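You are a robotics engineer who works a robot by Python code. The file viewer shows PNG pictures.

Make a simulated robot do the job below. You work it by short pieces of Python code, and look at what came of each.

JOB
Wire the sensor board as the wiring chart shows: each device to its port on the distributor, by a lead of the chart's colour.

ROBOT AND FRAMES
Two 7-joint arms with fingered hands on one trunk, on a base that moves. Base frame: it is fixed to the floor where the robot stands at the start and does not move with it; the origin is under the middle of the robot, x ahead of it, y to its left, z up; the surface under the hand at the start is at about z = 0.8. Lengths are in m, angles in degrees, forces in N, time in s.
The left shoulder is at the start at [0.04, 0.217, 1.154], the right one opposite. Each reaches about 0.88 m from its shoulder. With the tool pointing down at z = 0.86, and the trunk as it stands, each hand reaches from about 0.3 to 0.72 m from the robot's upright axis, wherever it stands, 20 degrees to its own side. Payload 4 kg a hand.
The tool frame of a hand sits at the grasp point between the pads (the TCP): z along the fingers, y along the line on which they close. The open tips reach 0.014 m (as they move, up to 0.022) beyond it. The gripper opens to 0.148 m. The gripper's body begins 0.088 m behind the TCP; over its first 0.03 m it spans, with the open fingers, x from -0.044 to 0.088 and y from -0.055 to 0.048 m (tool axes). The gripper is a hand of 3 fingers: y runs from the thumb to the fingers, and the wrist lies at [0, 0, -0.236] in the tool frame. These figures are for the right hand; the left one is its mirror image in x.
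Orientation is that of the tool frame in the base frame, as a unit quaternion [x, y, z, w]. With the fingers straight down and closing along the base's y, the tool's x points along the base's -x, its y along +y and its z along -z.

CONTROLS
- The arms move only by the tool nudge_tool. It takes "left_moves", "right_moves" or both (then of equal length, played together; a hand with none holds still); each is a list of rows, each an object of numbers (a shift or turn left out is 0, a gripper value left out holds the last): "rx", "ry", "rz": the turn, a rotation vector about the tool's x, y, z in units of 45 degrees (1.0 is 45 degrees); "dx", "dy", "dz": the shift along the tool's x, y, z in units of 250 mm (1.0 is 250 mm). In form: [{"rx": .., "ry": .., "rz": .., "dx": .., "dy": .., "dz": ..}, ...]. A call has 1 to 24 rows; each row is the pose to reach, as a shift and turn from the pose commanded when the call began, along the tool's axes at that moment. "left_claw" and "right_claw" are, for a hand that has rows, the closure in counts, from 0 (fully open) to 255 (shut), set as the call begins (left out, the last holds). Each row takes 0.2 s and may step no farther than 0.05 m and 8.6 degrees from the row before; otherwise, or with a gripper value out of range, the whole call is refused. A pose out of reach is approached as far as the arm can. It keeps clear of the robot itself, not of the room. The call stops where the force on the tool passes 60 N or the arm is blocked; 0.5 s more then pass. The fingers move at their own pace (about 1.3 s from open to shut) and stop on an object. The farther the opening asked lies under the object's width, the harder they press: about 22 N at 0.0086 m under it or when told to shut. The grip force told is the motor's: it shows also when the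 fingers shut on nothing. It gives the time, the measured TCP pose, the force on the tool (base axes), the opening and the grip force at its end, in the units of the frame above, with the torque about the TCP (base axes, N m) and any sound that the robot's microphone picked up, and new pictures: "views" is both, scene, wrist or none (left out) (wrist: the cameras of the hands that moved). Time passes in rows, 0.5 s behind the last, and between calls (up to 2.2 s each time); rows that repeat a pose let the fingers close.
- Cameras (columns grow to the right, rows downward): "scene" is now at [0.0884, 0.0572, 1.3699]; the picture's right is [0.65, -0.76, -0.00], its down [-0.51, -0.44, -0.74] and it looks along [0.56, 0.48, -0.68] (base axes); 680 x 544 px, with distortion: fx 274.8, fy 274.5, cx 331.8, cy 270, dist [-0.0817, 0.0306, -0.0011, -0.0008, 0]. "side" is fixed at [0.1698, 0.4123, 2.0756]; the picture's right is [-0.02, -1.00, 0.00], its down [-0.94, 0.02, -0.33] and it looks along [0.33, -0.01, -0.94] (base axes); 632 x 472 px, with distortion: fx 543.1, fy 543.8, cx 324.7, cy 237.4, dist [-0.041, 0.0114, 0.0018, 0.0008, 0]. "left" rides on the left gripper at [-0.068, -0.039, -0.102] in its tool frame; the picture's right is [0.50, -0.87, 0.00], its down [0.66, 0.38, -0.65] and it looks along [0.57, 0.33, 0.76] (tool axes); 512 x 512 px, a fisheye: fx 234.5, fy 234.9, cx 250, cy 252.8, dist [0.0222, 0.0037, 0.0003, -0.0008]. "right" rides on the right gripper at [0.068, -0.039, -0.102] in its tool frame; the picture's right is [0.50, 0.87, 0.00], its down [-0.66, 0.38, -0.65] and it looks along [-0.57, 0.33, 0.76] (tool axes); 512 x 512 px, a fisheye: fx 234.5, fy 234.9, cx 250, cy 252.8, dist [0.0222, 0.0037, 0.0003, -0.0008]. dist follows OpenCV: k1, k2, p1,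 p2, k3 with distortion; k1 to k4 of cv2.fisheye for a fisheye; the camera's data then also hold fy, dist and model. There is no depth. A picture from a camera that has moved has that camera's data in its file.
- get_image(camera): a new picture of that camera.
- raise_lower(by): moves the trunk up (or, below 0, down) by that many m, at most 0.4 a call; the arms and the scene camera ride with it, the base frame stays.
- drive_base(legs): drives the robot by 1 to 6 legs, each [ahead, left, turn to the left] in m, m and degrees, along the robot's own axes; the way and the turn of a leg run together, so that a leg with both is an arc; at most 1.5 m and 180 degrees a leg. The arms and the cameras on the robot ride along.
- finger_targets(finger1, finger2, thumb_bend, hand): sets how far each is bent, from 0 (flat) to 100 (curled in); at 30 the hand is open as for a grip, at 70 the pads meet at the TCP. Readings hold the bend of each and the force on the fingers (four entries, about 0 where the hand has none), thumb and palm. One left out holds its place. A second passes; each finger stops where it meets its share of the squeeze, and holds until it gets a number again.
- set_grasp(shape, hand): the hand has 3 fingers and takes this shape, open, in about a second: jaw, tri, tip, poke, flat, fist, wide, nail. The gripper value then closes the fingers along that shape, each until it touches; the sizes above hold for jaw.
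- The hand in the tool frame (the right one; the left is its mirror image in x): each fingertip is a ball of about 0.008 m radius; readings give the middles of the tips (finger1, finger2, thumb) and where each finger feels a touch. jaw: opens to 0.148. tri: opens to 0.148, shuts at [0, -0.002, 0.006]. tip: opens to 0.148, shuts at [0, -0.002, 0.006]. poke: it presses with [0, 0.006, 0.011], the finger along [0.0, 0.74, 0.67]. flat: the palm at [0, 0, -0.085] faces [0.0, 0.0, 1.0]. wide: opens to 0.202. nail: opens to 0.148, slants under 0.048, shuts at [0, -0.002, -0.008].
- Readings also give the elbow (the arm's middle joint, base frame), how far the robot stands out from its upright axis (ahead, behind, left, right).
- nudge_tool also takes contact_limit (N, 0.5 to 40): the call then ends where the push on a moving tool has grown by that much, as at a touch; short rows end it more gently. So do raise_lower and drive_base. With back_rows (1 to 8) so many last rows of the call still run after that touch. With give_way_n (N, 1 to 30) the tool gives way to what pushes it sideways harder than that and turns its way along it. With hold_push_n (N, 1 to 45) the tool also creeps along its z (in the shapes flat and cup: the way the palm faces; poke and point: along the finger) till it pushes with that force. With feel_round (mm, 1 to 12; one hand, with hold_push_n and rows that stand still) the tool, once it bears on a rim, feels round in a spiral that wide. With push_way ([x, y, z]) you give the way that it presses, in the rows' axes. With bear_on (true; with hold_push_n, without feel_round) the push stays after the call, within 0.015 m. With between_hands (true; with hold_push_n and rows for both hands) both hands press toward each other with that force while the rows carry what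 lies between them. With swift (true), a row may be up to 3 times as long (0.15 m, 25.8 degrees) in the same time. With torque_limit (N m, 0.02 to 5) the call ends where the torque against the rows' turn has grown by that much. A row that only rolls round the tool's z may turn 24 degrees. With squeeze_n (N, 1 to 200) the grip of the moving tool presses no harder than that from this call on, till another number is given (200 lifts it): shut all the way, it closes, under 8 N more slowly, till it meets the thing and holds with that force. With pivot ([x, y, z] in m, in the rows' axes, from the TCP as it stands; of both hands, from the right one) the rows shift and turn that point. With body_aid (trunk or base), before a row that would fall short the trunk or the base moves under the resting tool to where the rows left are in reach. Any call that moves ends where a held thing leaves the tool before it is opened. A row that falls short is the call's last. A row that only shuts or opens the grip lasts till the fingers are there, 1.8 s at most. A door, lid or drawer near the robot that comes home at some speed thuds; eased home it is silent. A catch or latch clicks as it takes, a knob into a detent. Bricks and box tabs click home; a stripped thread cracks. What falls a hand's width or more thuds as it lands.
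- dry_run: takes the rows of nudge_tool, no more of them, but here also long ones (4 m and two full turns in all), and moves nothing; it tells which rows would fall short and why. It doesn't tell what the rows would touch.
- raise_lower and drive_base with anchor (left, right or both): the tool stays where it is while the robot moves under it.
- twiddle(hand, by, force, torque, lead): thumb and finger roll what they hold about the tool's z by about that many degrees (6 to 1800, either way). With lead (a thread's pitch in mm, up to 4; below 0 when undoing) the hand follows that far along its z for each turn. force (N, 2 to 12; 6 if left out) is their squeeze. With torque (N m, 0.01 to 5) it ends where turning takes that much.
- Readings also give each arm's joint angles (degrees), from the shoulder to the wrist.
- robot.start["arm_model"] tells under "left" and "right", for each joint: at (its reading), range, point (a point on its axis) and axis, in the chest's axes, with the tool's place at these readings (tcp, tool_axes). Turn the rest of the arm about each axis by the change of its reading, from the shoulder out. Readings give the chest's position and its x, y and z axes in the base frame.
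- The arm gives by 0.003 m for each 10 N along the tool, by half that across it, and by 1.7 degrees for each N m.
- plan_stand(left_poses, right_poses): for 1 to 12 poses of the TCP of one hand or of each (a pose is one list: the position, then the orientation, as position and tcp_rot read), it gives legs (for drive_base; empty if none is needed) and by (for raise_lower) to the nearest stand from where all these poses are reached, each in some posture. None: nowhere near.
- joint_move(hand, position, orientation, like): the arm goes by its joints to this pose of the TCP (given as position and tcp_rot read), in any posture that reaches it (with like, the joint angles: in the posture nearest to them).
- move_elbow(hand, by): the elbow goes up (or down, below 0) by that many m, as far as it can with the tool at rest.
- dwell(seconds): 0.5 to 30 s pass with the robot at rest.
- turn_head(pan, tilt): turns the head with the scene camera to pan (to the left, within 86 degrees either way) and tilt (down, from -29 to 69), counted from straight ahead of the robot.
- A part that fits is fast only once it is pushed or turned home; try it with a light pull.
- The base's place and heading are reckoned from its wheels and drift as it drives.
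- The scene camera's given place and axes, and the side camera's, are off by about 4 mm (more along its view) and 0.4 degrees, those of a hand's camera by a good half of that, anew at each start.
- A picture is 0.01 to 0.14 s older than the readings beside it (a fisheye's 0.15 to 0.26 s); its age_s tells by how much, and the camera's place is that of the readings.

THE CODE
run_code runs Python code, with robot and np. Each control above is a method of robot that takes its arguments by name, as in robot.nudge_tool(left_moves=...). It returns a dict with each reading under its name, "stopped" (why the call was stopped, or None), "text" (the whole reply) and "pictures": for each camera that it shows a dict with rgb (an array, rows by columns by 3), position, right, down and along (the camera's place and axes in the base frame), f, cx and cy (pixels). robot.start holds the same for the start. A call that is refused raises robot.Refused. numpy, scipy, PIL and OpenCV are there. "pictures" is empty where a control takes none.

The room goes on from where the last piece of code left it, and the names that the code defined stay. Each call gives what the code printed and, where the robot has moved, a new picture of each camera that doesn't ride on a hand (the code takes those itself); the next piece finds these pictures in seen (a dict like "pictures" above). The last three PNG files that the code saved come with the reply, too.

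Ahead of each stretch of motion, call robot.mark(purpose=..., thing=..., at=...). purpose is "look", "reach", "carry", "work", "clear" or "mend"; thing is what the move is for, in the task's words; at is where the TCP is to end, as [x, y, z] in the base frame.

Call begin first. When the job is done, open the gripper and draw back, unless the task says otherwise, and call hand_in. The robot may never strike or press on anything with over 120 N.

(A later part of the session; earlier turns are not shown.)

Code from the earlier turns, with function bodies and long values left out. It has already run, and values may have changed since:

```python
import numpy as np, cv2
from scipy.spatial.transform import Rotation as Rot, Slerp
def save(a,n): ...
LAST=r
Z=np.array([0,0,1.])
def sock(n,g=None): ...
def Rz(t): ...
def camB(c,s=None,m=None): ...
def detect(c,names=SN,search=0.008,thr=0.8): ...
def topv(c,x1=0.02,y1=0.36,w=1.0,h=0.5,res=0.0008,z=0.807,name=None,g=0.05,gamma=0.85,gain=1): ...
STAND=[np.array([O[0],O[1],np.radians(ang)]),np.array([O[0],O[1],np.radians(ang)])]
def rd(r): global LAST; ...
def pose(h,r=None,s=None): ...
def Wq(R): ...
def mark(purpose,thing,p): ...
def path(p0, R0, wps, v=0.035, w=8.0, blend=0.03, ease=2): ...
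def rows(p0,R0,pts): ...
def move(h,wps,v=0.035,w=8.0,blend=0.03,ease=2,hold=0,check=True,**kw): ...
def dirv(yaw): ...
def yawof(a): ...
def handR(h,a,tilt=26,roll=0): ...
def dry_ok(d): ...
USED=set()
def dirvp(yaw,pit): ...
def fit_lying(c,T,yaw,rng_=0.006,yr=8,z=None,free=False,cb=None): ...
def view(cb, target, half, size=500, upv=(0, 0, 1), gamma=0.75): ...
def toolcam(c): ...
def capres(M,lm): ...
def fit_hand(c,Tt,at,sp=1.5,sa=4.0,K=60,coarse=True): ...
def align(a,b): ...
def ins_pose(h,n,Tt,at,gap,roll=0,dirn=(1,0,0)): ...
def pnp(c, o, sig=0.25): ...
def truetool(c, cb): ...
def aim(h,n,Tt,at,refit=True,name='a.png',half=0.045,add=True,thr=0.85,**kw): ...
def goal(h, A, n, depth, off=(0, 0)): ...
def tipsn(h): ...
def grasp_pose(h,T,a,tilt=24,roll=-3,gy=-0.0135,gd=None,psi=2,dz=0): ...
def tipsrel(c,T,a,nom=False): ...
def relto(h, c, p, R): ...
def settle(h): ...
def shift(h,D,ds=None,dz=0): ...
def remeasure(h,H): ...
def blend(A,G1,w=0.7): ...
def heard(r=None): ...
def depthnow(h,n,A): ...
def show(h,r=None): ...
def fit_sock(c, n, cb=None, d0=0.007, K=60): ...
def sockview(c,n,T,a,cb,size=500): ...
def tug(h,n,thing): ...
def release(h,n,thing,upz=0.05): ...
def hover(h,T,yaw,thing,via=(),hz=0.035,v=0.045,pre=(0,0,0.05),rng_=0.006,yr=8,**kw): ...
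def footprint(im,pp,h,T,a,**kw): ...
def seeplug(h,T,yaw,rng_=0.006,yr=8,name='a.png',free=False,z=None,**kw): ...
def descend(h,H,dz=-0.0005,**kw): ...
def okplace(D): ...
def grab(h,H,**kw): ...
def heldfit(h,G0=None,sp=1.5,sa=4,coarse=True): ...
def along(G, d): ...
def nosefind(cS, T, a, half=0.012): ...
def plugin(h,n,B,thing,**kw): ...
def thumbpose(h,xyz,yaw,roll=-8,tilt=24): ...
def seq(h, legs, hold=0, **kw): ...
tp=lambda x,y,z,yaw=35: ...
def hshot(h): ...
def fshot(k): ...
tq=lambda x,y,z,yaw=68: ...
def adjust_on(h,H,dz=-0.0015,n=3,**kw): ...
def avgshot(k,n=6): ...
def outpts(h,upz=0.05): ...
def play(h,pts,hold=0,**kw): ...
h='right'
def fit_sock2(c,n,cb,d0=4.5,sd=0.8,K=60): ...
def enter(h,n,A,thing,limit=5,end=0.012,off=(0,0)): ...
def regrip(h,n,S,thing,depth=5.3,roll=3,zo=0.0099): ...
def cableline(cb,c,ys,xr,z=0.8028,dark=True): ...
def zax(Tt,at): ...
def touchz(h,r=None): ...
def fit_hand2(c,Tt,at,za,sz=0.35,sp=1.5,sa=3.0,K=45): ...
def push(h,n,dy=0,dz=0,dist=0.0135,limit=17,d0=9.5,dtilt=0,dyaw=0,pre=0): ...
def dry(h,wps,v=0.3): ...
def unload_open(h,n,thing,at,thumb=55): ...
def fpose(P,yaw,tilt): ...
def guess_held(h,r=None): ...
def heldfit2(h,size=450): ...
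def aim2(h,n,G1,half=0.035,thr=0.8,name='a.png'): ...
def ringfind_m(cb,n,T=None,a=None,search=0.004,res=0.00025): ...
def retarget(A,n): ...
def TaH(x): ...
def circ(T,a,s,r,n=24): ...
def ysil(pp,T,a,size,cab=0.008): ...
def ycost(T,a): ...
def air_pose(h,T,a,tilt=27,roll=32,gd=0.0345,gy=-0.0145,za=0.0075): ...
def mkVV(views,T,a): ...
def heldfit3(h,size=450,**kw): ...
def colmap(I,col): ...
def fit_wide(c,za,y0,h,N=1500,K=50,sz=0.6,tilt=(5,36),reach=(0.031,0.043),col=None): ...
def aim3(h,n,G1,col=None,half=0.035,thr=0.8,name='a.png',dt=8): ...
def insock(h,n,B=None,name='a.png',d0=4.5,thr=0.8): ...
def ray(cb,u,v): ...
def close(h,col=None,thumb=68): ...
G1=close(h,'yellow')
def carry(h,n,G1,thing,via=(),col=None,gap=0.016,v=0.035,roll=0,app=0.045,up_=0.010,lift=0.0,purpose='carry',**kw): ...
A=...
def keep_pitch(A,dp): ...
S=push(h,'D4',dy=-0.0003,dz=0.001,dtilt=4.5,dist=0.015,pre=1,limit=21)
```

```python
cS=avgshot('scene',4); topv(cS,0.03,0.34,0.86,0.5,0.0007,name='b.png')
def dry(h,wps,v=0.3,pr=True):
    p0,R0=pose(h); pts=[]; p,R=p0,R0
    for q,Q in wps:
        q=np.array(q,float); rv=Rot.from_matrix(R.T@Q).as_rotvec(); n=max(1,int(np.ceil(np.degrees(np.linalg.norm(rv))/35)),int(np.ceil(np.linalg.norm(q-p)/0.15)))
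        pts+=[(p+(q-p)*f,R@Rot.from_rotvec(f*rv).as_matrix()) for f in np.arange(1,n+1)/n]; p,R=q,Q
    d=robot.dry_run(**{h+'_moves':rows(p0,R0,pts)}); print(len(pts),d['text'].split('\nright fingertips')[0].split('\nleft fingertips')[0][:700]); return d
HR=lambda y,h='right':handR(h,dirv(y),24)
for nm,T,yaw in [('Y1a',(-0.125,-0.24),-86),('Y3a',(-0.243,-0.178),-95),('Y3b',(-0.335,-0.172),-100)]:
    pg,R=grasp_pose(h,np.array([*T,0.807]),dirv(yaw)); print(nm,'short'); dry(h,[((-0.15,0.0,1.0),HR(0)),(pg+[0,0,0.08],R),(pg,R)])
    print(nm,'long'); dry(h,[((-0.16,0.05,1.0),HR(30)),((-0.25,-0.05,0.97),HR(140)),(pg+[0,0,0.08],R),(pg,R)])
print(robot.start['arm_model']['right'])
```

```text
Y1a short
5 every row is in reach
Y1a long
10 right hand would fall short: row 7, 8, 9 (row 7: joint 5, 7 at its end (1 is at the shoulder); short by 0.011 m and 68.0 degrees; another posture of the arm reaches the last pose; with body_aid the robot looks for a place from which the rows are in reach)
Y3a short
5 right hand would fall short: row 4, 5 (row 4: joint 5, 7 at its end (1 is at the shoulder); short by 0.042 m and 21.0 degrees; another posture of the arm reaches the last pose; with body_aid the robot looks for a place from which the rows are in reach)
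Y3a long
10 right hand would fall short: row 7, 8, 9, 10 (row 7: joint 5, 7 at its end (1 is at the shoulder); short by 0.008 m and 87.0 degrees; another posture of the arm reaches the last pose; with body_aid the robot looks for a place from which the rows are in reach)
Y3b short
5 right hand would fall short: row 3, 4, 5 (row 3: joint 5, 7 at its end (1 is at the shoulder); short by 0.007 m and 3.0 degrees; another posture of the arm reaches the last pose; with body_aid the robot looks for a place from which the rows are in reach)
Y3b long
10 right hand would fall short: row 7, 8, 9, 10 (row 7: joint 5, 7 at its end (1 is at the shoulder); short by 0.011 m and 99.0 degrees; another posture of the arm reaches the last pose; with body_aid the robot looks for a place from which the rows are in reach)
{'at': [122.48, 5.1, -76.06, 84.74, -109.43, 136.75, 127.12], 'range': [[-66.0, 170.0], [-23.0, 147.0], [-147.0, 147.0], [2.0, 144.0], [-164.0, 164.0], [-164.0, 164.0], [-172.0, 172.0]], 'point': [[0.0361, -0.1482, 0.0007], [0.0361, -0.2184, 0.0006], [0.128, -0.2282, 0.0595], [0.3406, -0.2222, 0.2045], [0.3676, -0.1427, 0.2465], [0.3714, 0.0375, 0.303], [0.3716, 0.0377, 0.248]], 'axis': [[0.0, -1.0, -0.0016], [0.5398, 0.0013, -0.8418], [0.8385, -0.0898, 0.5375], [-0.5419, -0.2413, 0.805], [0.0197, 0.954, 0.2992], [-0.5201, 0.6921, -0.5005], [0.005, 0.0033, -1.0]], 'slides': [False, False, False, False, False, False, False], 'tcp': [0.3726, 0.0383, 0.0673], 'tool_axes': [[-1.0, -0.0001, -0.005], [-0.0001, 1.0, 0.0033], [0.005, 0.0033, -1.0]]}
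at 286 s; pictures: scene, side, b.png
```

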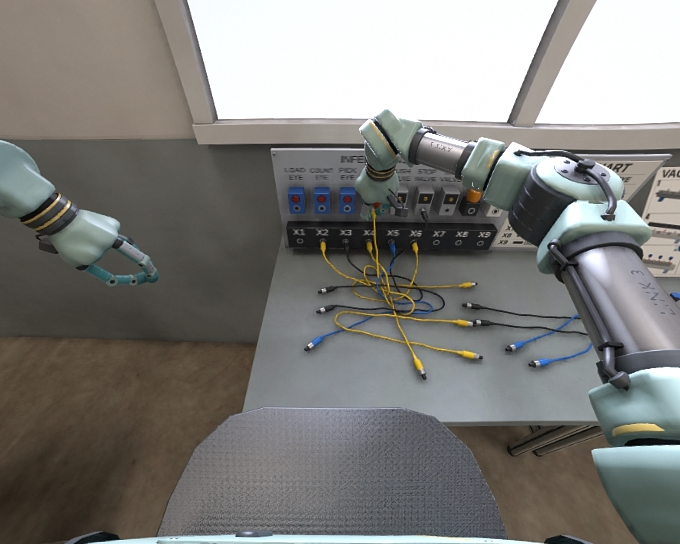

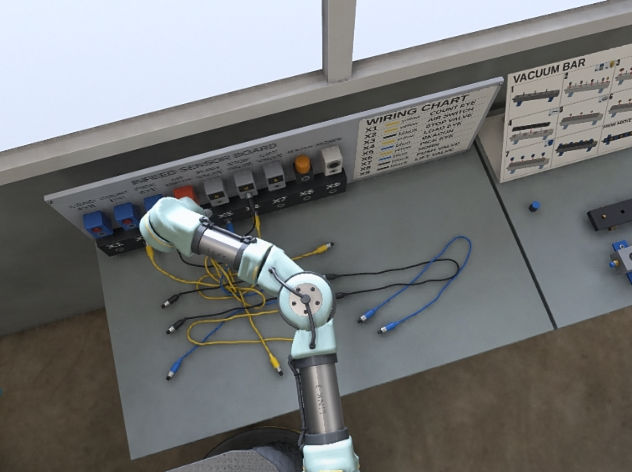

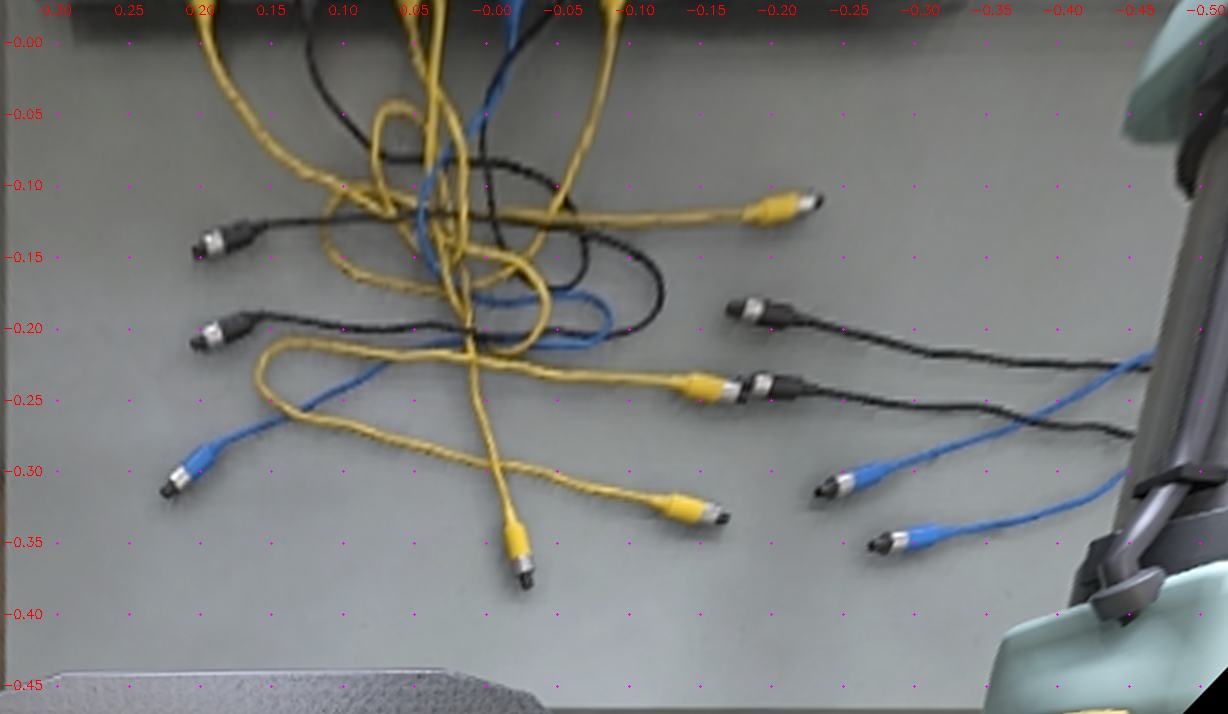

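```python
def letgo(h,n,thing,nxt,thumb=55):
    # unload, open the thumb, and step the fingers off the plug; returns nothing, the way out follows in the next path
    unload_open(h,n,thing,nxt,thumb)
def play(h,pts,hold=0,resume=True,**kw):
    p0,R0=pose(h); pts=list(pts)+[pts[-1]]*hold
    while pts:
        nc=int(np.ceil(len(pts)/24)); per=int(np.ceil(len(pts)/nc)); rw=rows(p0,R0,pts[:per]); d=robot.dry_run(**{h+'_moves':rw})
        if not dry_ok(d): print('DRY RUN:',d['text']); raise RuntimeError('would fall short')
        r=rd(robot.nudge_tool(**{h+'_moves':rw},**kw)); show(h)
        if r['stopped']:
            if resume=='empty' and 'left the tool' in r['stopped']:
                p0,R0=pose(h); k=int(np.argmin([np.linalg.norm(q[0]-p0) for q in pts[:6]])); pts=pts[k+1:]; continue
            break
        p0,R0=pts[per-1]; pts=pts[per:]
    return r
def goto_hover(h,n,thing0,T,yaw,thing,via,hz=0.036,v=0.045,pre=(0,0,0.04),upz=0.05,rng_=0.006,yr=8,**kw):
    pg,R=grasp_pose(h,np.array([T[0],T[1],0.807]),dirv(yaw),**kw); ph=pg+[0,0,hz]
    if n: unload_open(h,n,thing0,pose(h)[0]+[-0.04,0,upz]); pts=outpts(h,upz)
    else: pts=[pose(h)]
    pts+=path(*pts[-1],[(np.array(a,float),handR(h,dirv(y),24)) for a,y in via]+[(ph+pre,R),(ph,R)],v=v,blend=0.04,ease=2)
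    if not n: pts=pts[1:]
    mark('reach',thing,pg); play(h,pts,hold=1,resume='empty')
    return seeplug(h,np.array([T[0],T[1],0.807]),yaw,rng_,yr,**kw)
T,a,s=fit_lying(cS,[-0.111,-0.236,0.807],-82,0.005,8); print(T,yawof(a),s)
H=goto_hover(h,'D4','yellow X2 lead in AIR SWITCH',T,yawof(a),'yellow X6 lead, free plug',via=[((-0.11,0.04,1.035),-10),((-0.14,-0.12,1.0),-55)],psi=-2,gd=0.0345)
save(H['c']['rgb'],'c.png')
```

```text
[-0.1101 -0.2283  0.807 ] -77.91322048044388 3.077092785276861
t 286.5 stop: - p [-0.0249  0.0668  0.9805] F [-8.2 -1.2 -0.2] q [97, 16, -94, 67, -131, 91, 117] | grip 22.9 [67.0, 69.0, 68.0] [12.3, 11.5, 0.0, 0.0, 22.9, 0.1] []
t 287.6 stop: - p [-0.0253  0.0728  0.9807] F [-4.1  5.8 -0.9] q [97, 16, -94, 68, -132, 91, 117] | grip 6.0 [72.0, 70.0, 50.0] [5.5, 6.3, 0.0, 0.0, 0.0, 0.1] []
t 288.7 stop: stopped in row 4 (right hand): the held thing left the tool; the commanded  p [-0.0254  0.0769  0.9892] F [-0.3 -0.3 -0.1] q [98, 15, -94, 68, -132, 92, 118] | grip 0.0 [69.0, 70.0, 54.0] [0.0, 0.1, 0.0, 0.0, 0.1, 0.0] []
t 292.3 stop: - p [-0.1029 -0.1898  0.8529] F [-0.4  0.8  0.8] q [86, 35, -98, 72, -146, 108, 171] | grip 0.1 [69.0, 70.0, 55.0] [0.0, 0.0, 0.0, 0.1, 0.0, 0.0] []
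plug [-0.1121 -0.2341  0.8073] yaw -80.4 pitch 0.0 s 2.98 ['X7', 'X9']
at 292 s; pictures: scene, side, a.png, c.png
```

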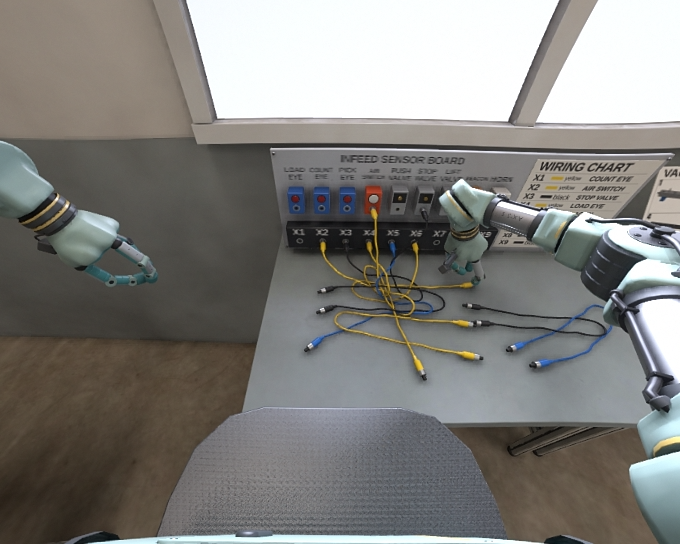

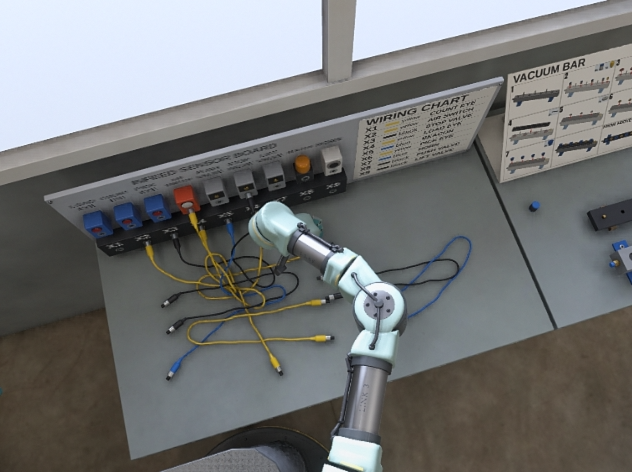

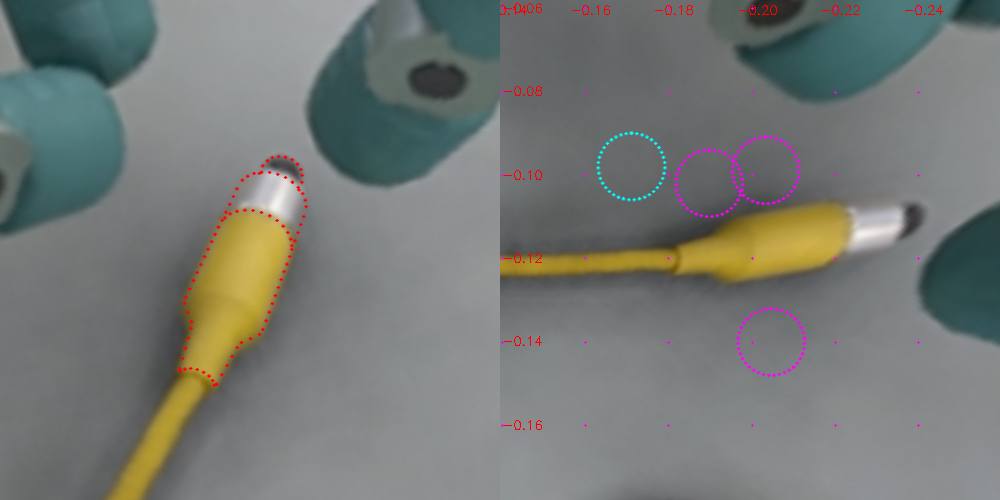

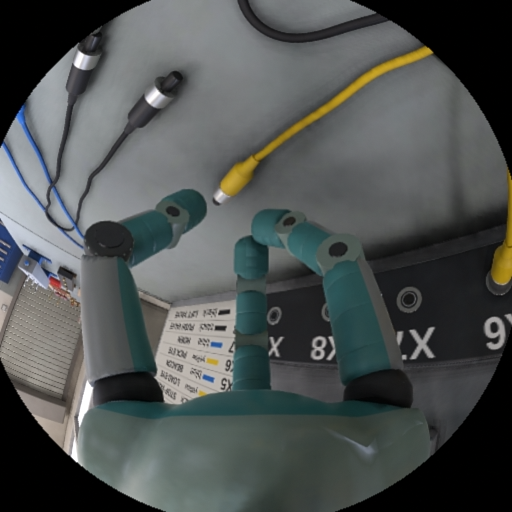

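```python
def unload_open(h,n,thing,at,thumb=55):
    p0,R0=pose(h); F=np.array(LAST[h+'_force'])@Rz(STAND[-1][2]); mark('clear',thing,at)
    back=0.0005*max(-F[0],0)
    rd(robot.nudge_tool(**{h+'_moves':rows(p0,R0,[(p0+[-back,0,0]+R0[:,1]*0.0035,R0)])})); show(h)
    rd(robot.finger_targets(finger1=70,finger2=70,thumb_bend=thumb,hand=h)); show(h); USED.add(n)
def outpts(h,upz=0.05):
    p0,R0=pose(h); y=R0[:,1]
    return [(p0+y*0.004+[-0.001,0,0.001],R0),(p0+y*0.005+[-0.003,0,0.008],R0),(p0+y*0.005+[-0.010,0,0.022],R0),(p0+y*0.005+[-0.025,0,0.8*upz],R0)]
def pick(h,H,col,dz=-0.0012,**kw):
    D=descend(h,H,dz=dz,**kw); save(D['im'],'a.png')
    if not okplace(D): print('NOT CLOSED'); return D,None
    G1=close(h,col); save(np.hstack([D['im'],G1['im']]),'a.png'); return D,G1
D,G1=pick(h,H,'yellow',psi=-4,gy=-0.0145,gd=0.0345)
```

```text
t 294.0 stop: - p [-0.1057 -0.1918  0.8162] F [-0.7  2.4  4.1] q [82, 34, -97, 69, -148, 105, 173] | grip 2.0 [71.0, 69.0, 55.0] [5.2, 0.0, 0.0, 0.0, 0.0, 0.0] []
plug [-0.1101 -0.2337  0.807 ] yaw -80.1 s 2.68, axial vs hover -0.1 tips s,l,u [[44.8, 17.1, 0.6], [31.0, 18.3, 6.8], [35.2, -22.7, 3.7]]
NOT CLOSED
at 294 s; pictures: scene, side, a.png
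```

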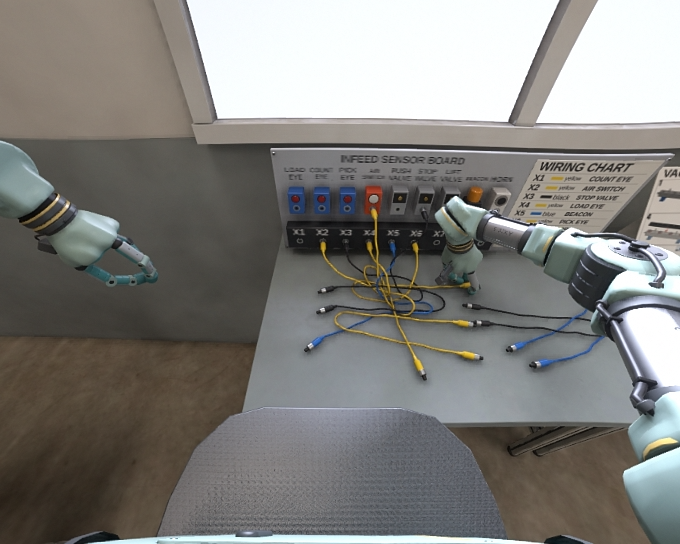

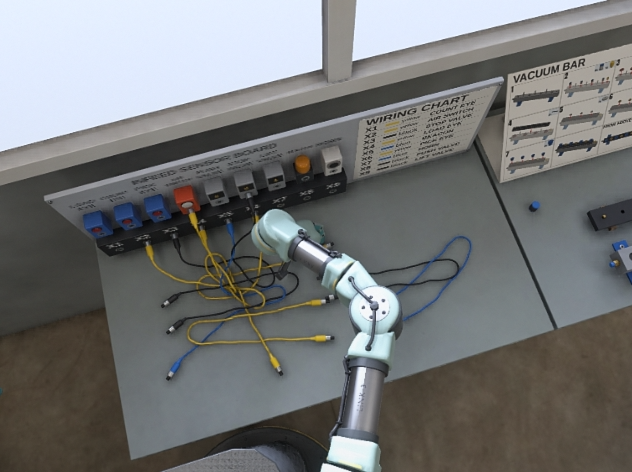

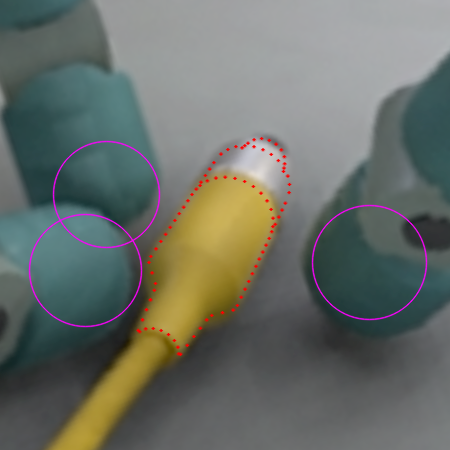

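```python
G1=close(h,'yellow'); save(G1['im'],'a.png'); topv(fshot('scene'),0.05,0.24,0.5,0.32,0.0005,name='b.png',g=0.02)
```

```text
t 296.0 stop: - p [-0.104  -0.1929  0.8183] F [0.9 1.6 6. ] q [82, 34, -97, 69, -148, 105, 173] | grip 21.9 [69.0, 69.0, 66.0] [17.3, 8.4, 0.1, 0.0, 18.7, 0.0] []
[[0.0058, 0.0081, 0.0074], [-0.0081, 0.0045, 0.0059], [0.0006, -0.0176, 0.0066]] [[0.0067, 0.0029, 0.0096], [-0.0081, 0.0002, 0.0107], [-0.0006, -0.0134, 0.008]]
s0,y,za,tilt,yaw [([33.5, -5.1, 11.1, 22.5, -7.1], -100.7), ([31.5, -5.4, 10.3, 25.6, -5.1], -99.0), ([30.3, -4.6, 11.6, 29.2, -2.4], -97.4)]
held [-30.7  -9.2  23.9] [-0.916 -0.124  0.38 ] za 11.1 s 2.21 nose [-0.1041 -0.2308  0.8094] yaw -83.4 pitch 1.7 tips [[41.8, 12.2, 1.3], [29.2, 10.2, 8.0], [34.2, -12.7, 3.9]] tz 0.0094 tilt 22.4 reach 38.3
at 296 s; pictures: scene, side, a.png, b.png
```

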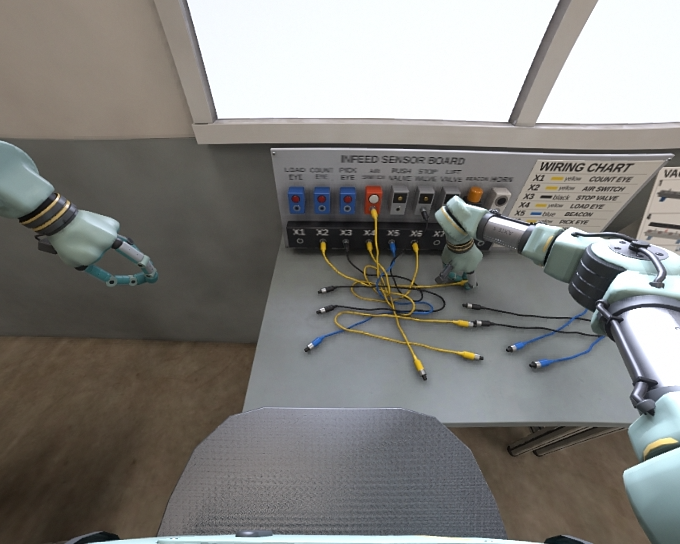

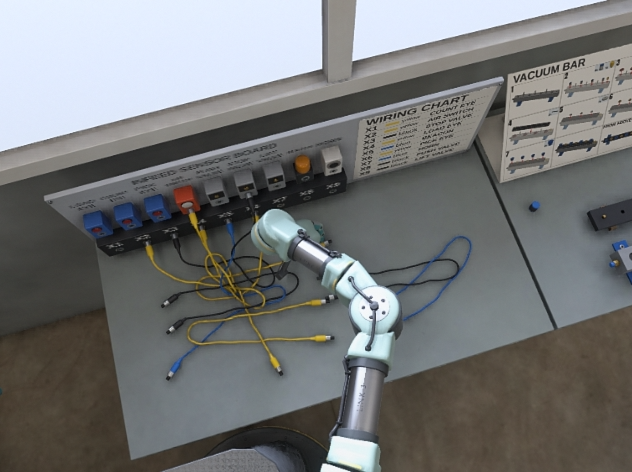

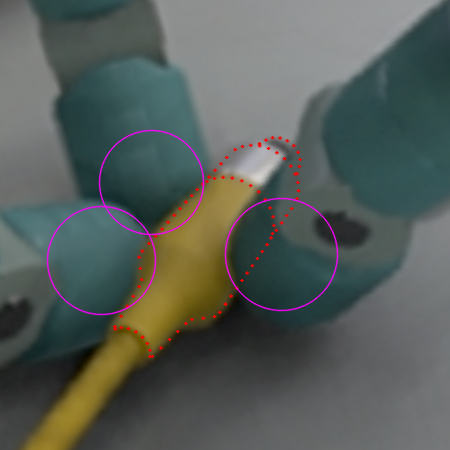

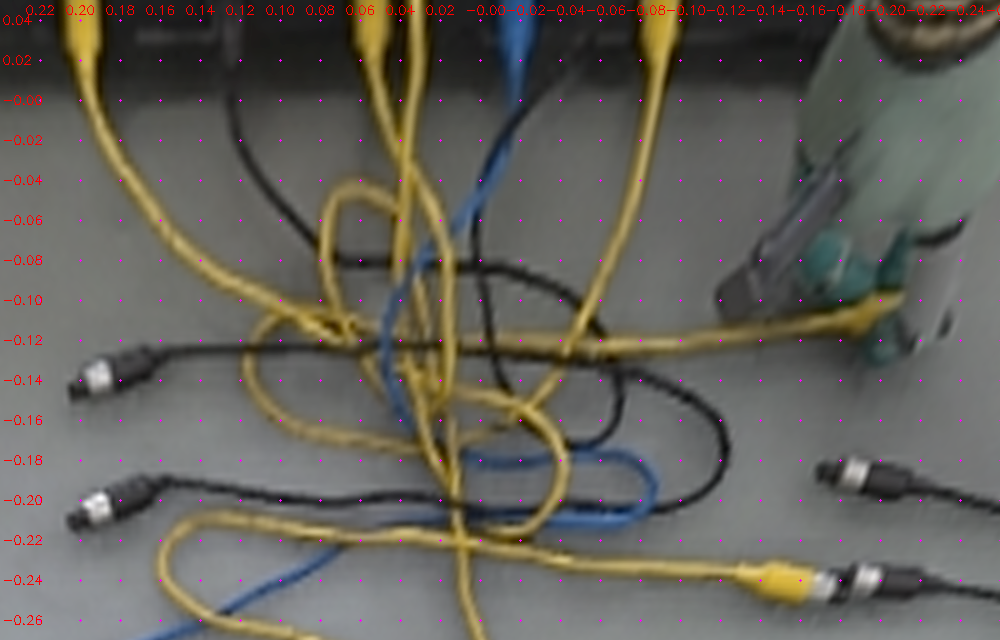

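```python
pi_,Ri=ins_pose(h,'D3',G1['Tt'],G1['at'],0.016,2); mark('carry','yellow X6 lead to PICK EYE',pi_); p0,R0=pose(h)
pts=path(p0,R0,[(p0+[0,0.002,0.03],R0),(np.array([-0.125,-0.15,0.915]),HR(-55)),(np.array([-0.135,-0.04,0.985]),HR(-8)),(np.array([-0.125,0.06,0.992]),Ri),(pi_+[-0.04,0,0],Ri),(pi_,Ri)],v=0.03,blend=0.025,ease=2)
k=int(np.argmin([abs(q[0][1]+0.03) for q in pts])); print(len(pts),k,pts[k][0])
play(h,pts[:k+1]); print(touchz(h))
if not LAST['stopped']:
    p0,R0=pose(h); play(h,pts[k+1:],hold=1,contact_limit=5); print(touchz(h))
if not LAST['stopped']: A=aim3(h,'D3',G1,'yellow',dt=10)
```

```text
19 10 [-0.1335 -0.0275  0.9852]
t 299.4 stop: - p [-0.1377 -0.0275  0.9795] F [ 0.3 -0.1 -1.4] q [99, 38, -94, 103, -137, 100, 133] | grip 18.9 [68.0, 69.0, 66.0] [9.8, 8.9, 0.1, 0.1, 18.4, 0.0] []
0.009366666666666667
t 308.3 stop: - p [-0.0528  0.1371  0.9825] F [-0.2 -1.1 -0.8] q [98, 10, -93, 67, -129, 94, 113] | grip 19.3 [69.0, 69.0, 66.0] [9.5, 10.3, 0.0, 0.1, 18.3, 0.1] []
0.009433333333333334
s0,y,za,tilt,yaw [([31.7, -5.4, 11.5, 9.0, -3.0], -116.2), ([31.8, -5.4, 11.5, 9.2, -2.9], -116.1), ([29.8, -5.2, 11.7, 14.9, -0.3], -112.9)]
socks [] rms 0.00 | touch z 0.0094 (at grip 0.0094) za 11.5 | fit [-31.3  -7.1  16.5] [-0.986 -0.051  0.157] za 11.5 s 2.48 | at grip [-30.7  -9.2  23.9] [-0.916 -0.124  0.38 ]
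  tip-socket mm [-16.    2.    8.5] yaw 4.7 pitch 12.9 | true tcp [-0.0518  0.1365  0.9828] tilt if level 9.0, reach 33.8
target D3 [ 0.  -1.7  1.6] sc 0.94 vis 0.12
at 309 s; pictures: scene, side, a.png
```

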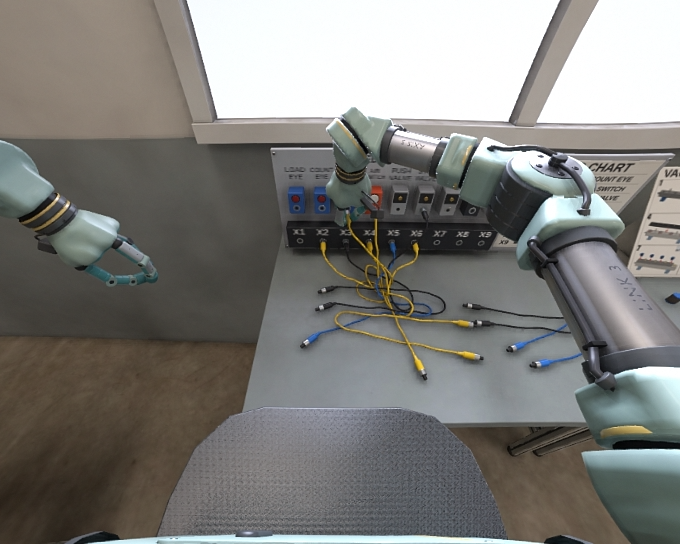

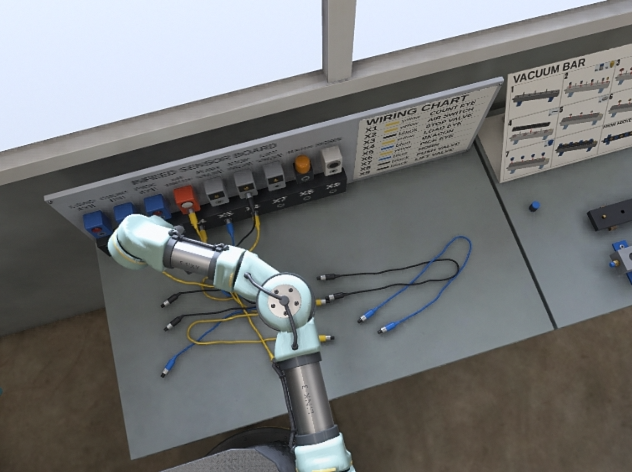

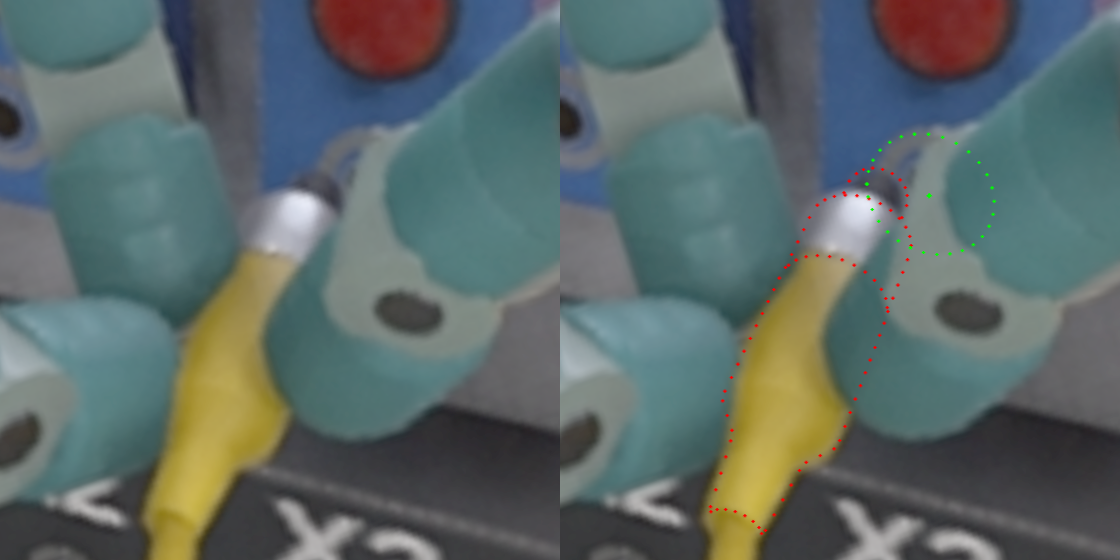

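```python
def retarget(A,n,vis=0.1):
    c=A['c']; p0,R0=toolcam(c); f=ringfind_m(camB(c),n,p0+R0@A['Tt'],R0@A['at'])
    if f is None: print('target not found'); return A
    print('target',n,np.round(f['d']*1000,1),'sc %.2f vis %.2f'%(f['sc'],f['vis']))
    if f['sc']<0.72 or f['vis']<vis: return A
    o=dict(A['o']); o[n]=f; cb,d,rms=pnp(c,o); p,R=truetool(c,cb)
    f2=ringfind_m(cb,n,p+R@A['Tt'],R@A['at']); e=f2['d'] if f2 else np.zeros(3); p=p-e
    B=dict(A,cb=cb,p=p,R=R,T=p+R@A['Tt'],a=R@A['at']); print('  rms %.2f left'%rms,np.round(e*1000,1),'tip-socket',np.round((B['T']-sock(n))*1000,1),'yaw %.1f pitch %.1f'%(yawof(B['a']),np.degrees(np.arcsin(B['a'][2]))),'true tcp',p); return B
def enter2(h,n,A,thing,pitch=0,roll=2,limit=5,end=0.009,off=(0,0),purpose='work'):
    p0,R0=pose(h); dirn=dirvp(0,pitch); d0=(A['T']-sock(n))[0]
    _,Rt=ins_pose(h,n,A['Tt'],A['at'],0,roll,dirn); Dm=Rt@A['R'].T; rv=Rot.from_matrix(Dm).as_rotvec(); e0=A['T']-sock(n)
    def g(d,f):
        Df=Rot.from_rotvec(rv*f).as_matrix(); nose=sock(n)+np.array([d,off[0]*f+e0[1]*(1-f),off[1]*f+e0[2]*(1-f)+f*np.tan(np.radians(pitch))*max(d-0.002,0)*0.5])
        return p0+(nose-Df@A['R']@A['Tt']-A['p']),Df@R0
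    nr=max(2,int(np.ceil(np.degrees(np.linalg.norm(rv))/4)),int(np.ceil(np.linalg.norm(e0[1:])/0.004)))
    pts=[g(d0+(-0.007-d0)*f,f) for f in np.arange(1,nr+1)/nr]+[g(d,1) for d in [-0.004,-0.002]+list(np.arange(0,end+1e-4,0.0015))]
    mark(purpose,thing,pts[-1][0]); rd(robot.nudge_tool(**{h+'_moves':rows(p0,R0,pts)},contact_limit=limit)); show(h)
    return insock(h,n,A)
B=retarget(A,'D3'); B['Tt']=B['Tt'].copy()
S=enter2(h,'D3',B,'yellow X6 lead in PICK EYE',pitch=6,roll=7,off=(0,-0.0004)); print('tz',touchz(h),LAST['right_fingertips'],'tilt',np.degrees(np.arcsin(S['R'][0,2])))
```

```text
target D3 [ 0.  -1.7  1.6] sc 0.94 vis 0.12
  rms 0.04 left [0.  0.1 0.1] tip-socket [-17.1   3.3   7.5] yaw 4.7 pitch 12.9 true tcp [-0.0529  0.1378  0.9819]
t 310.6 stop: stopped in row 7 (right hand): the held thing left the tool; the commanded  p [-0.0354  0.1374  0.9764] F [-0.6  0.6  0.4] q [98, -2, -98, 42, -125, 101, 100] | grip 0.0 [70.0, 69.0, 68.0] [0.0, 0.0, 0.0, 0.0, 0.1, 0.2] []
['D2', 'D5'] true tcp [-0.0334  0.1367  0.9773] read [-0.0354  0.1374  0.9764]
 by the hold: tip-socket [ 1.4 -1.6 -0.6] yaw 0.2 pitch 6.3
 with depth prior [([4.5, 1.1, 8.6, -0.0, -0.0], -70.3), ([4.6, 1.0, 8.9, -0.0, -0.0], -70.3)]
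 in hand [-34.7  -5.7  15.9] [-0.992 -0.041  0.116] None
tz None [[0.0079, 0.0041, 0.006], [-0.0081, 0.0043, 0.0061], [-0.0001, -0.012, 0.0063]] tilt 15.288646848958047
at 311 s; pictures: scene, side, a.png
```

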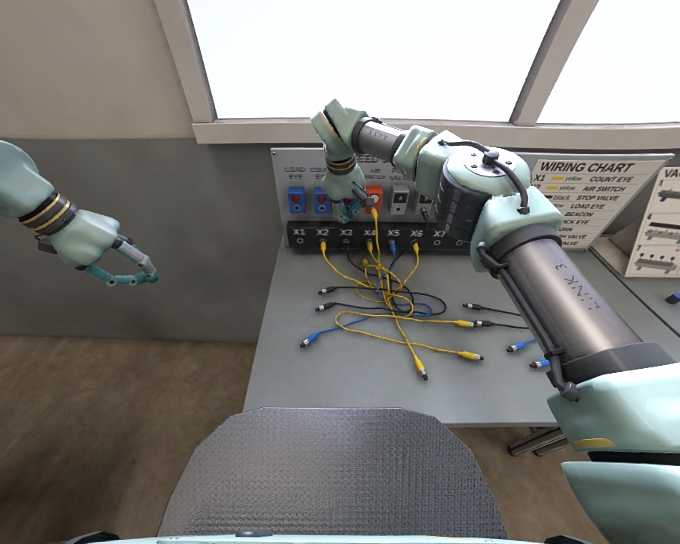

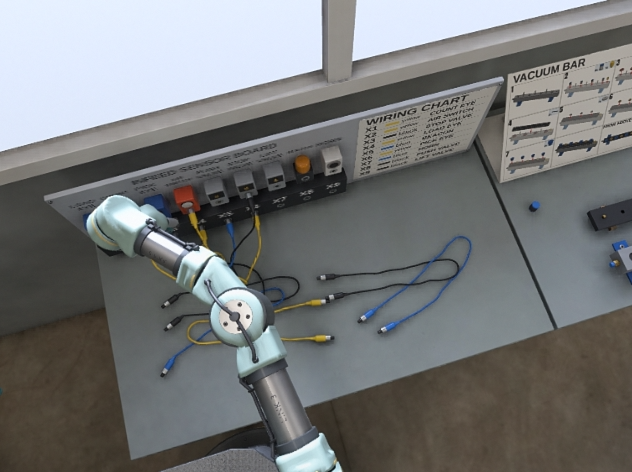

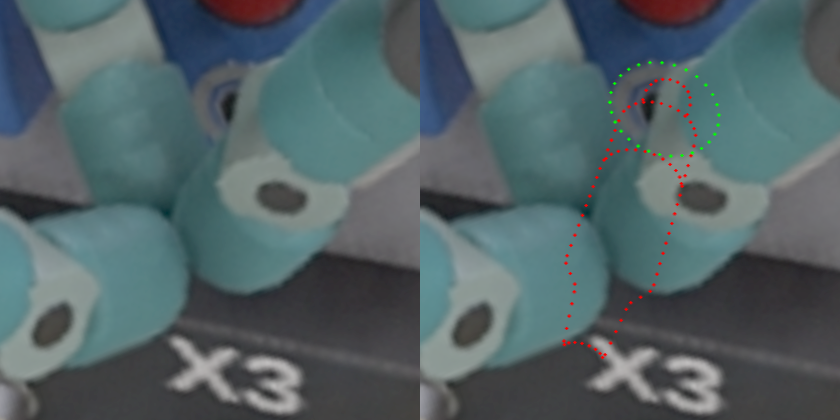

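```python
print(heard(),LAST['stopped'])
c=hshot(h); cS=avgshot('scene',5); cD=avgshot('side',5); cL=avgshot('left',5)
tg=np.array([-0.07,0.06,0.83])
save(np.hstack([view(camB(c),tg,0.11,700,gamma=0.6,upv=(1,0,0))[0],view(camB(cS),tg,0.13,700,gamma=0.7)[0]]),'a.png')
save(np.hstack([view(camB(cL),tg,0.13,700,gamma=0.6)[0],view(camB(cD),tg,0.13,700,gamma=0.7,upv=(1,0,0))[0]]),'b.png'); save(c['rgb'],'c.png')
```

```text
[] stopped in row 7 (right hand): the held thing left the tool; the commanded pose is now the measured one
at 311 s; pictures: a.png, b.png, c.png
```

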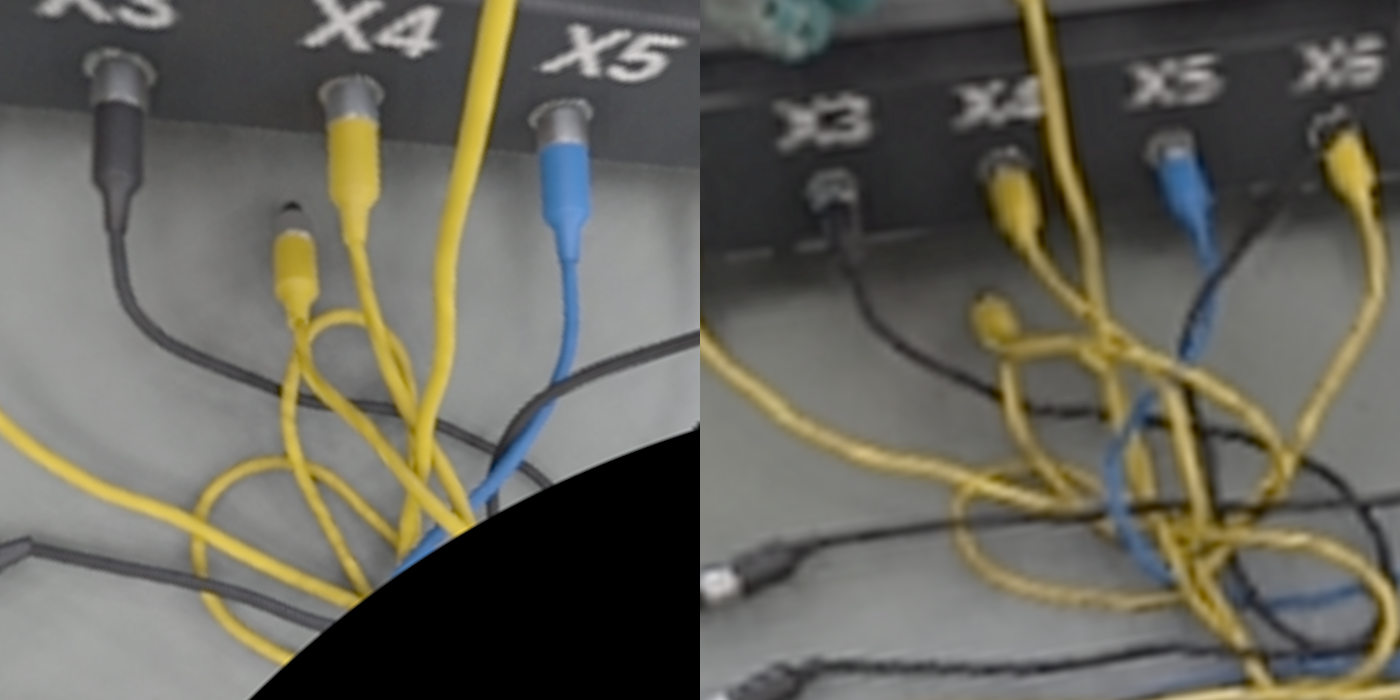

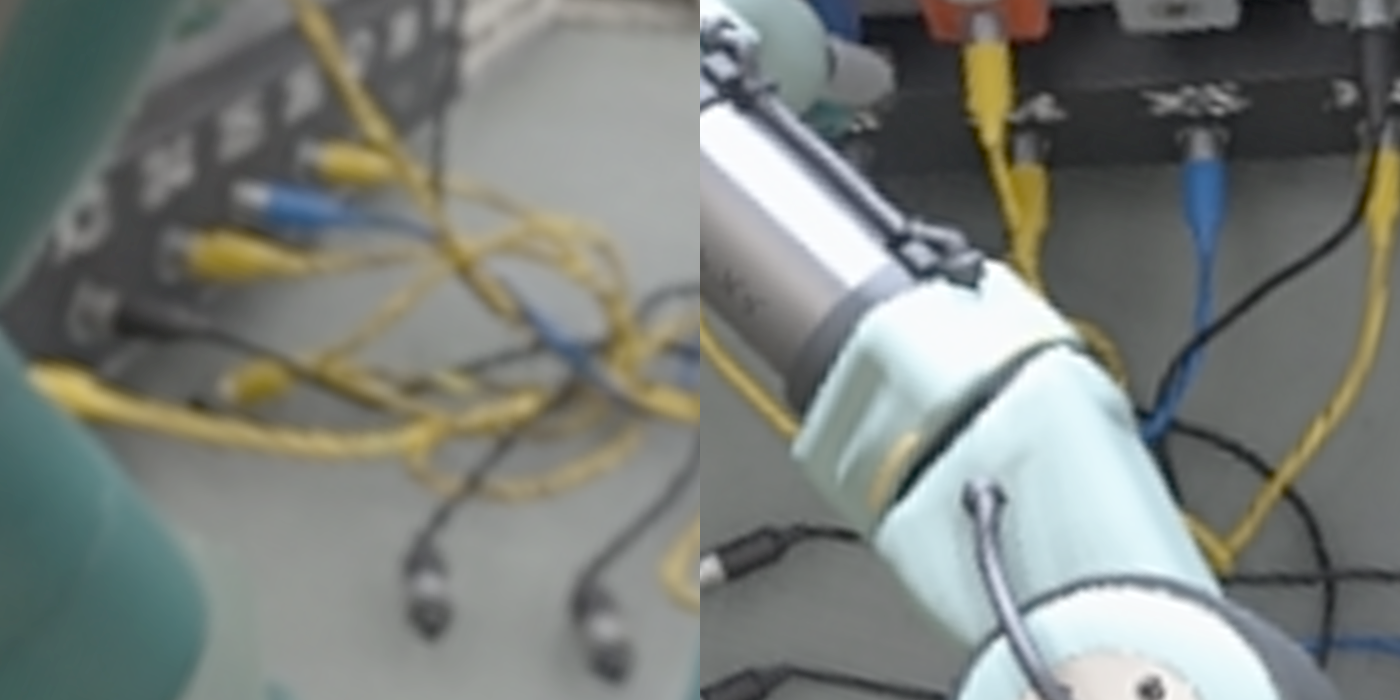

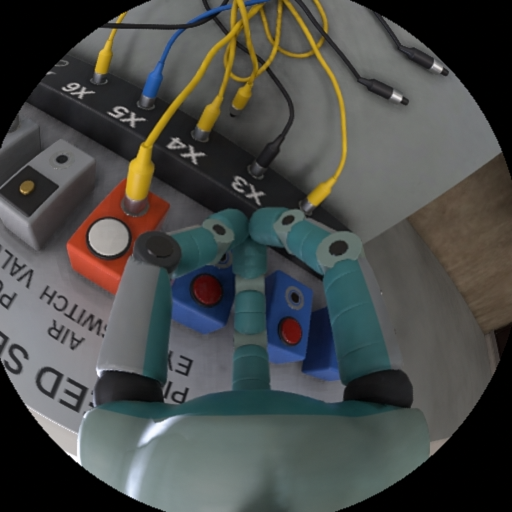

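```python
o={k:f for k,f in detect(c,search=0.005,thr=0.8).items() if k not in USED}; cb=pnp(c,o)[0]; print(list(o),cb['position']); cbS=camB(cS); cbL=camB(cL); cbD=camB(cD); print(cbL['position'],cbD['position'])
def gridview(cb_,tg,half,size,upv,gamma=0.65):
    im,pp=view(cb_,tg,half,size,gamma=gamma,upv=upv)
    for k in range(0,size,100):
        cv2.putText(im,str(k),(k+2,12),0,0.4,(255,0,0),1); cv2.putText(im,str(k),(2,k+12),0,0.4,(255,0,0),1)
        for j in range(0,size,100): cv2.circle(im,(k,j),1,(255,0,255),-1)
    o_=cb_['position']; d=tg-o_; d/=np.linalg.norm(d); r=np.cross(d,upv); r/=np.linalg.norm(r); dn=np.cross(d,r); res=2*half/size
    def ry(u,v): X=tg+r*(u*res-half)+dn*(v*res-half); return o_,(X-o_)/np.linalg.norm(X-o_)
    return im,pp,ry
tg=np.array([-0.085,0.035,0.835])
V1=gridview(cb,tg,0.085,700,np.array([1.,0,0])); V2=gridview(cbS,tg,0.095,700,Z); V3=gridview(cbL,tg,0.095,700,Z)
save(np.hstack([V1[0],V2[0]]),'a.png'); save(V3[0],'b.png')
```

```text
['D2', 'D5'] [-0.1244  0.1026  1.0624]
[-0.2831  0.6238  1.0756] [-0.5224 -0.0902  2.0747]
at 311 s; pictures: a.png, b.png
```

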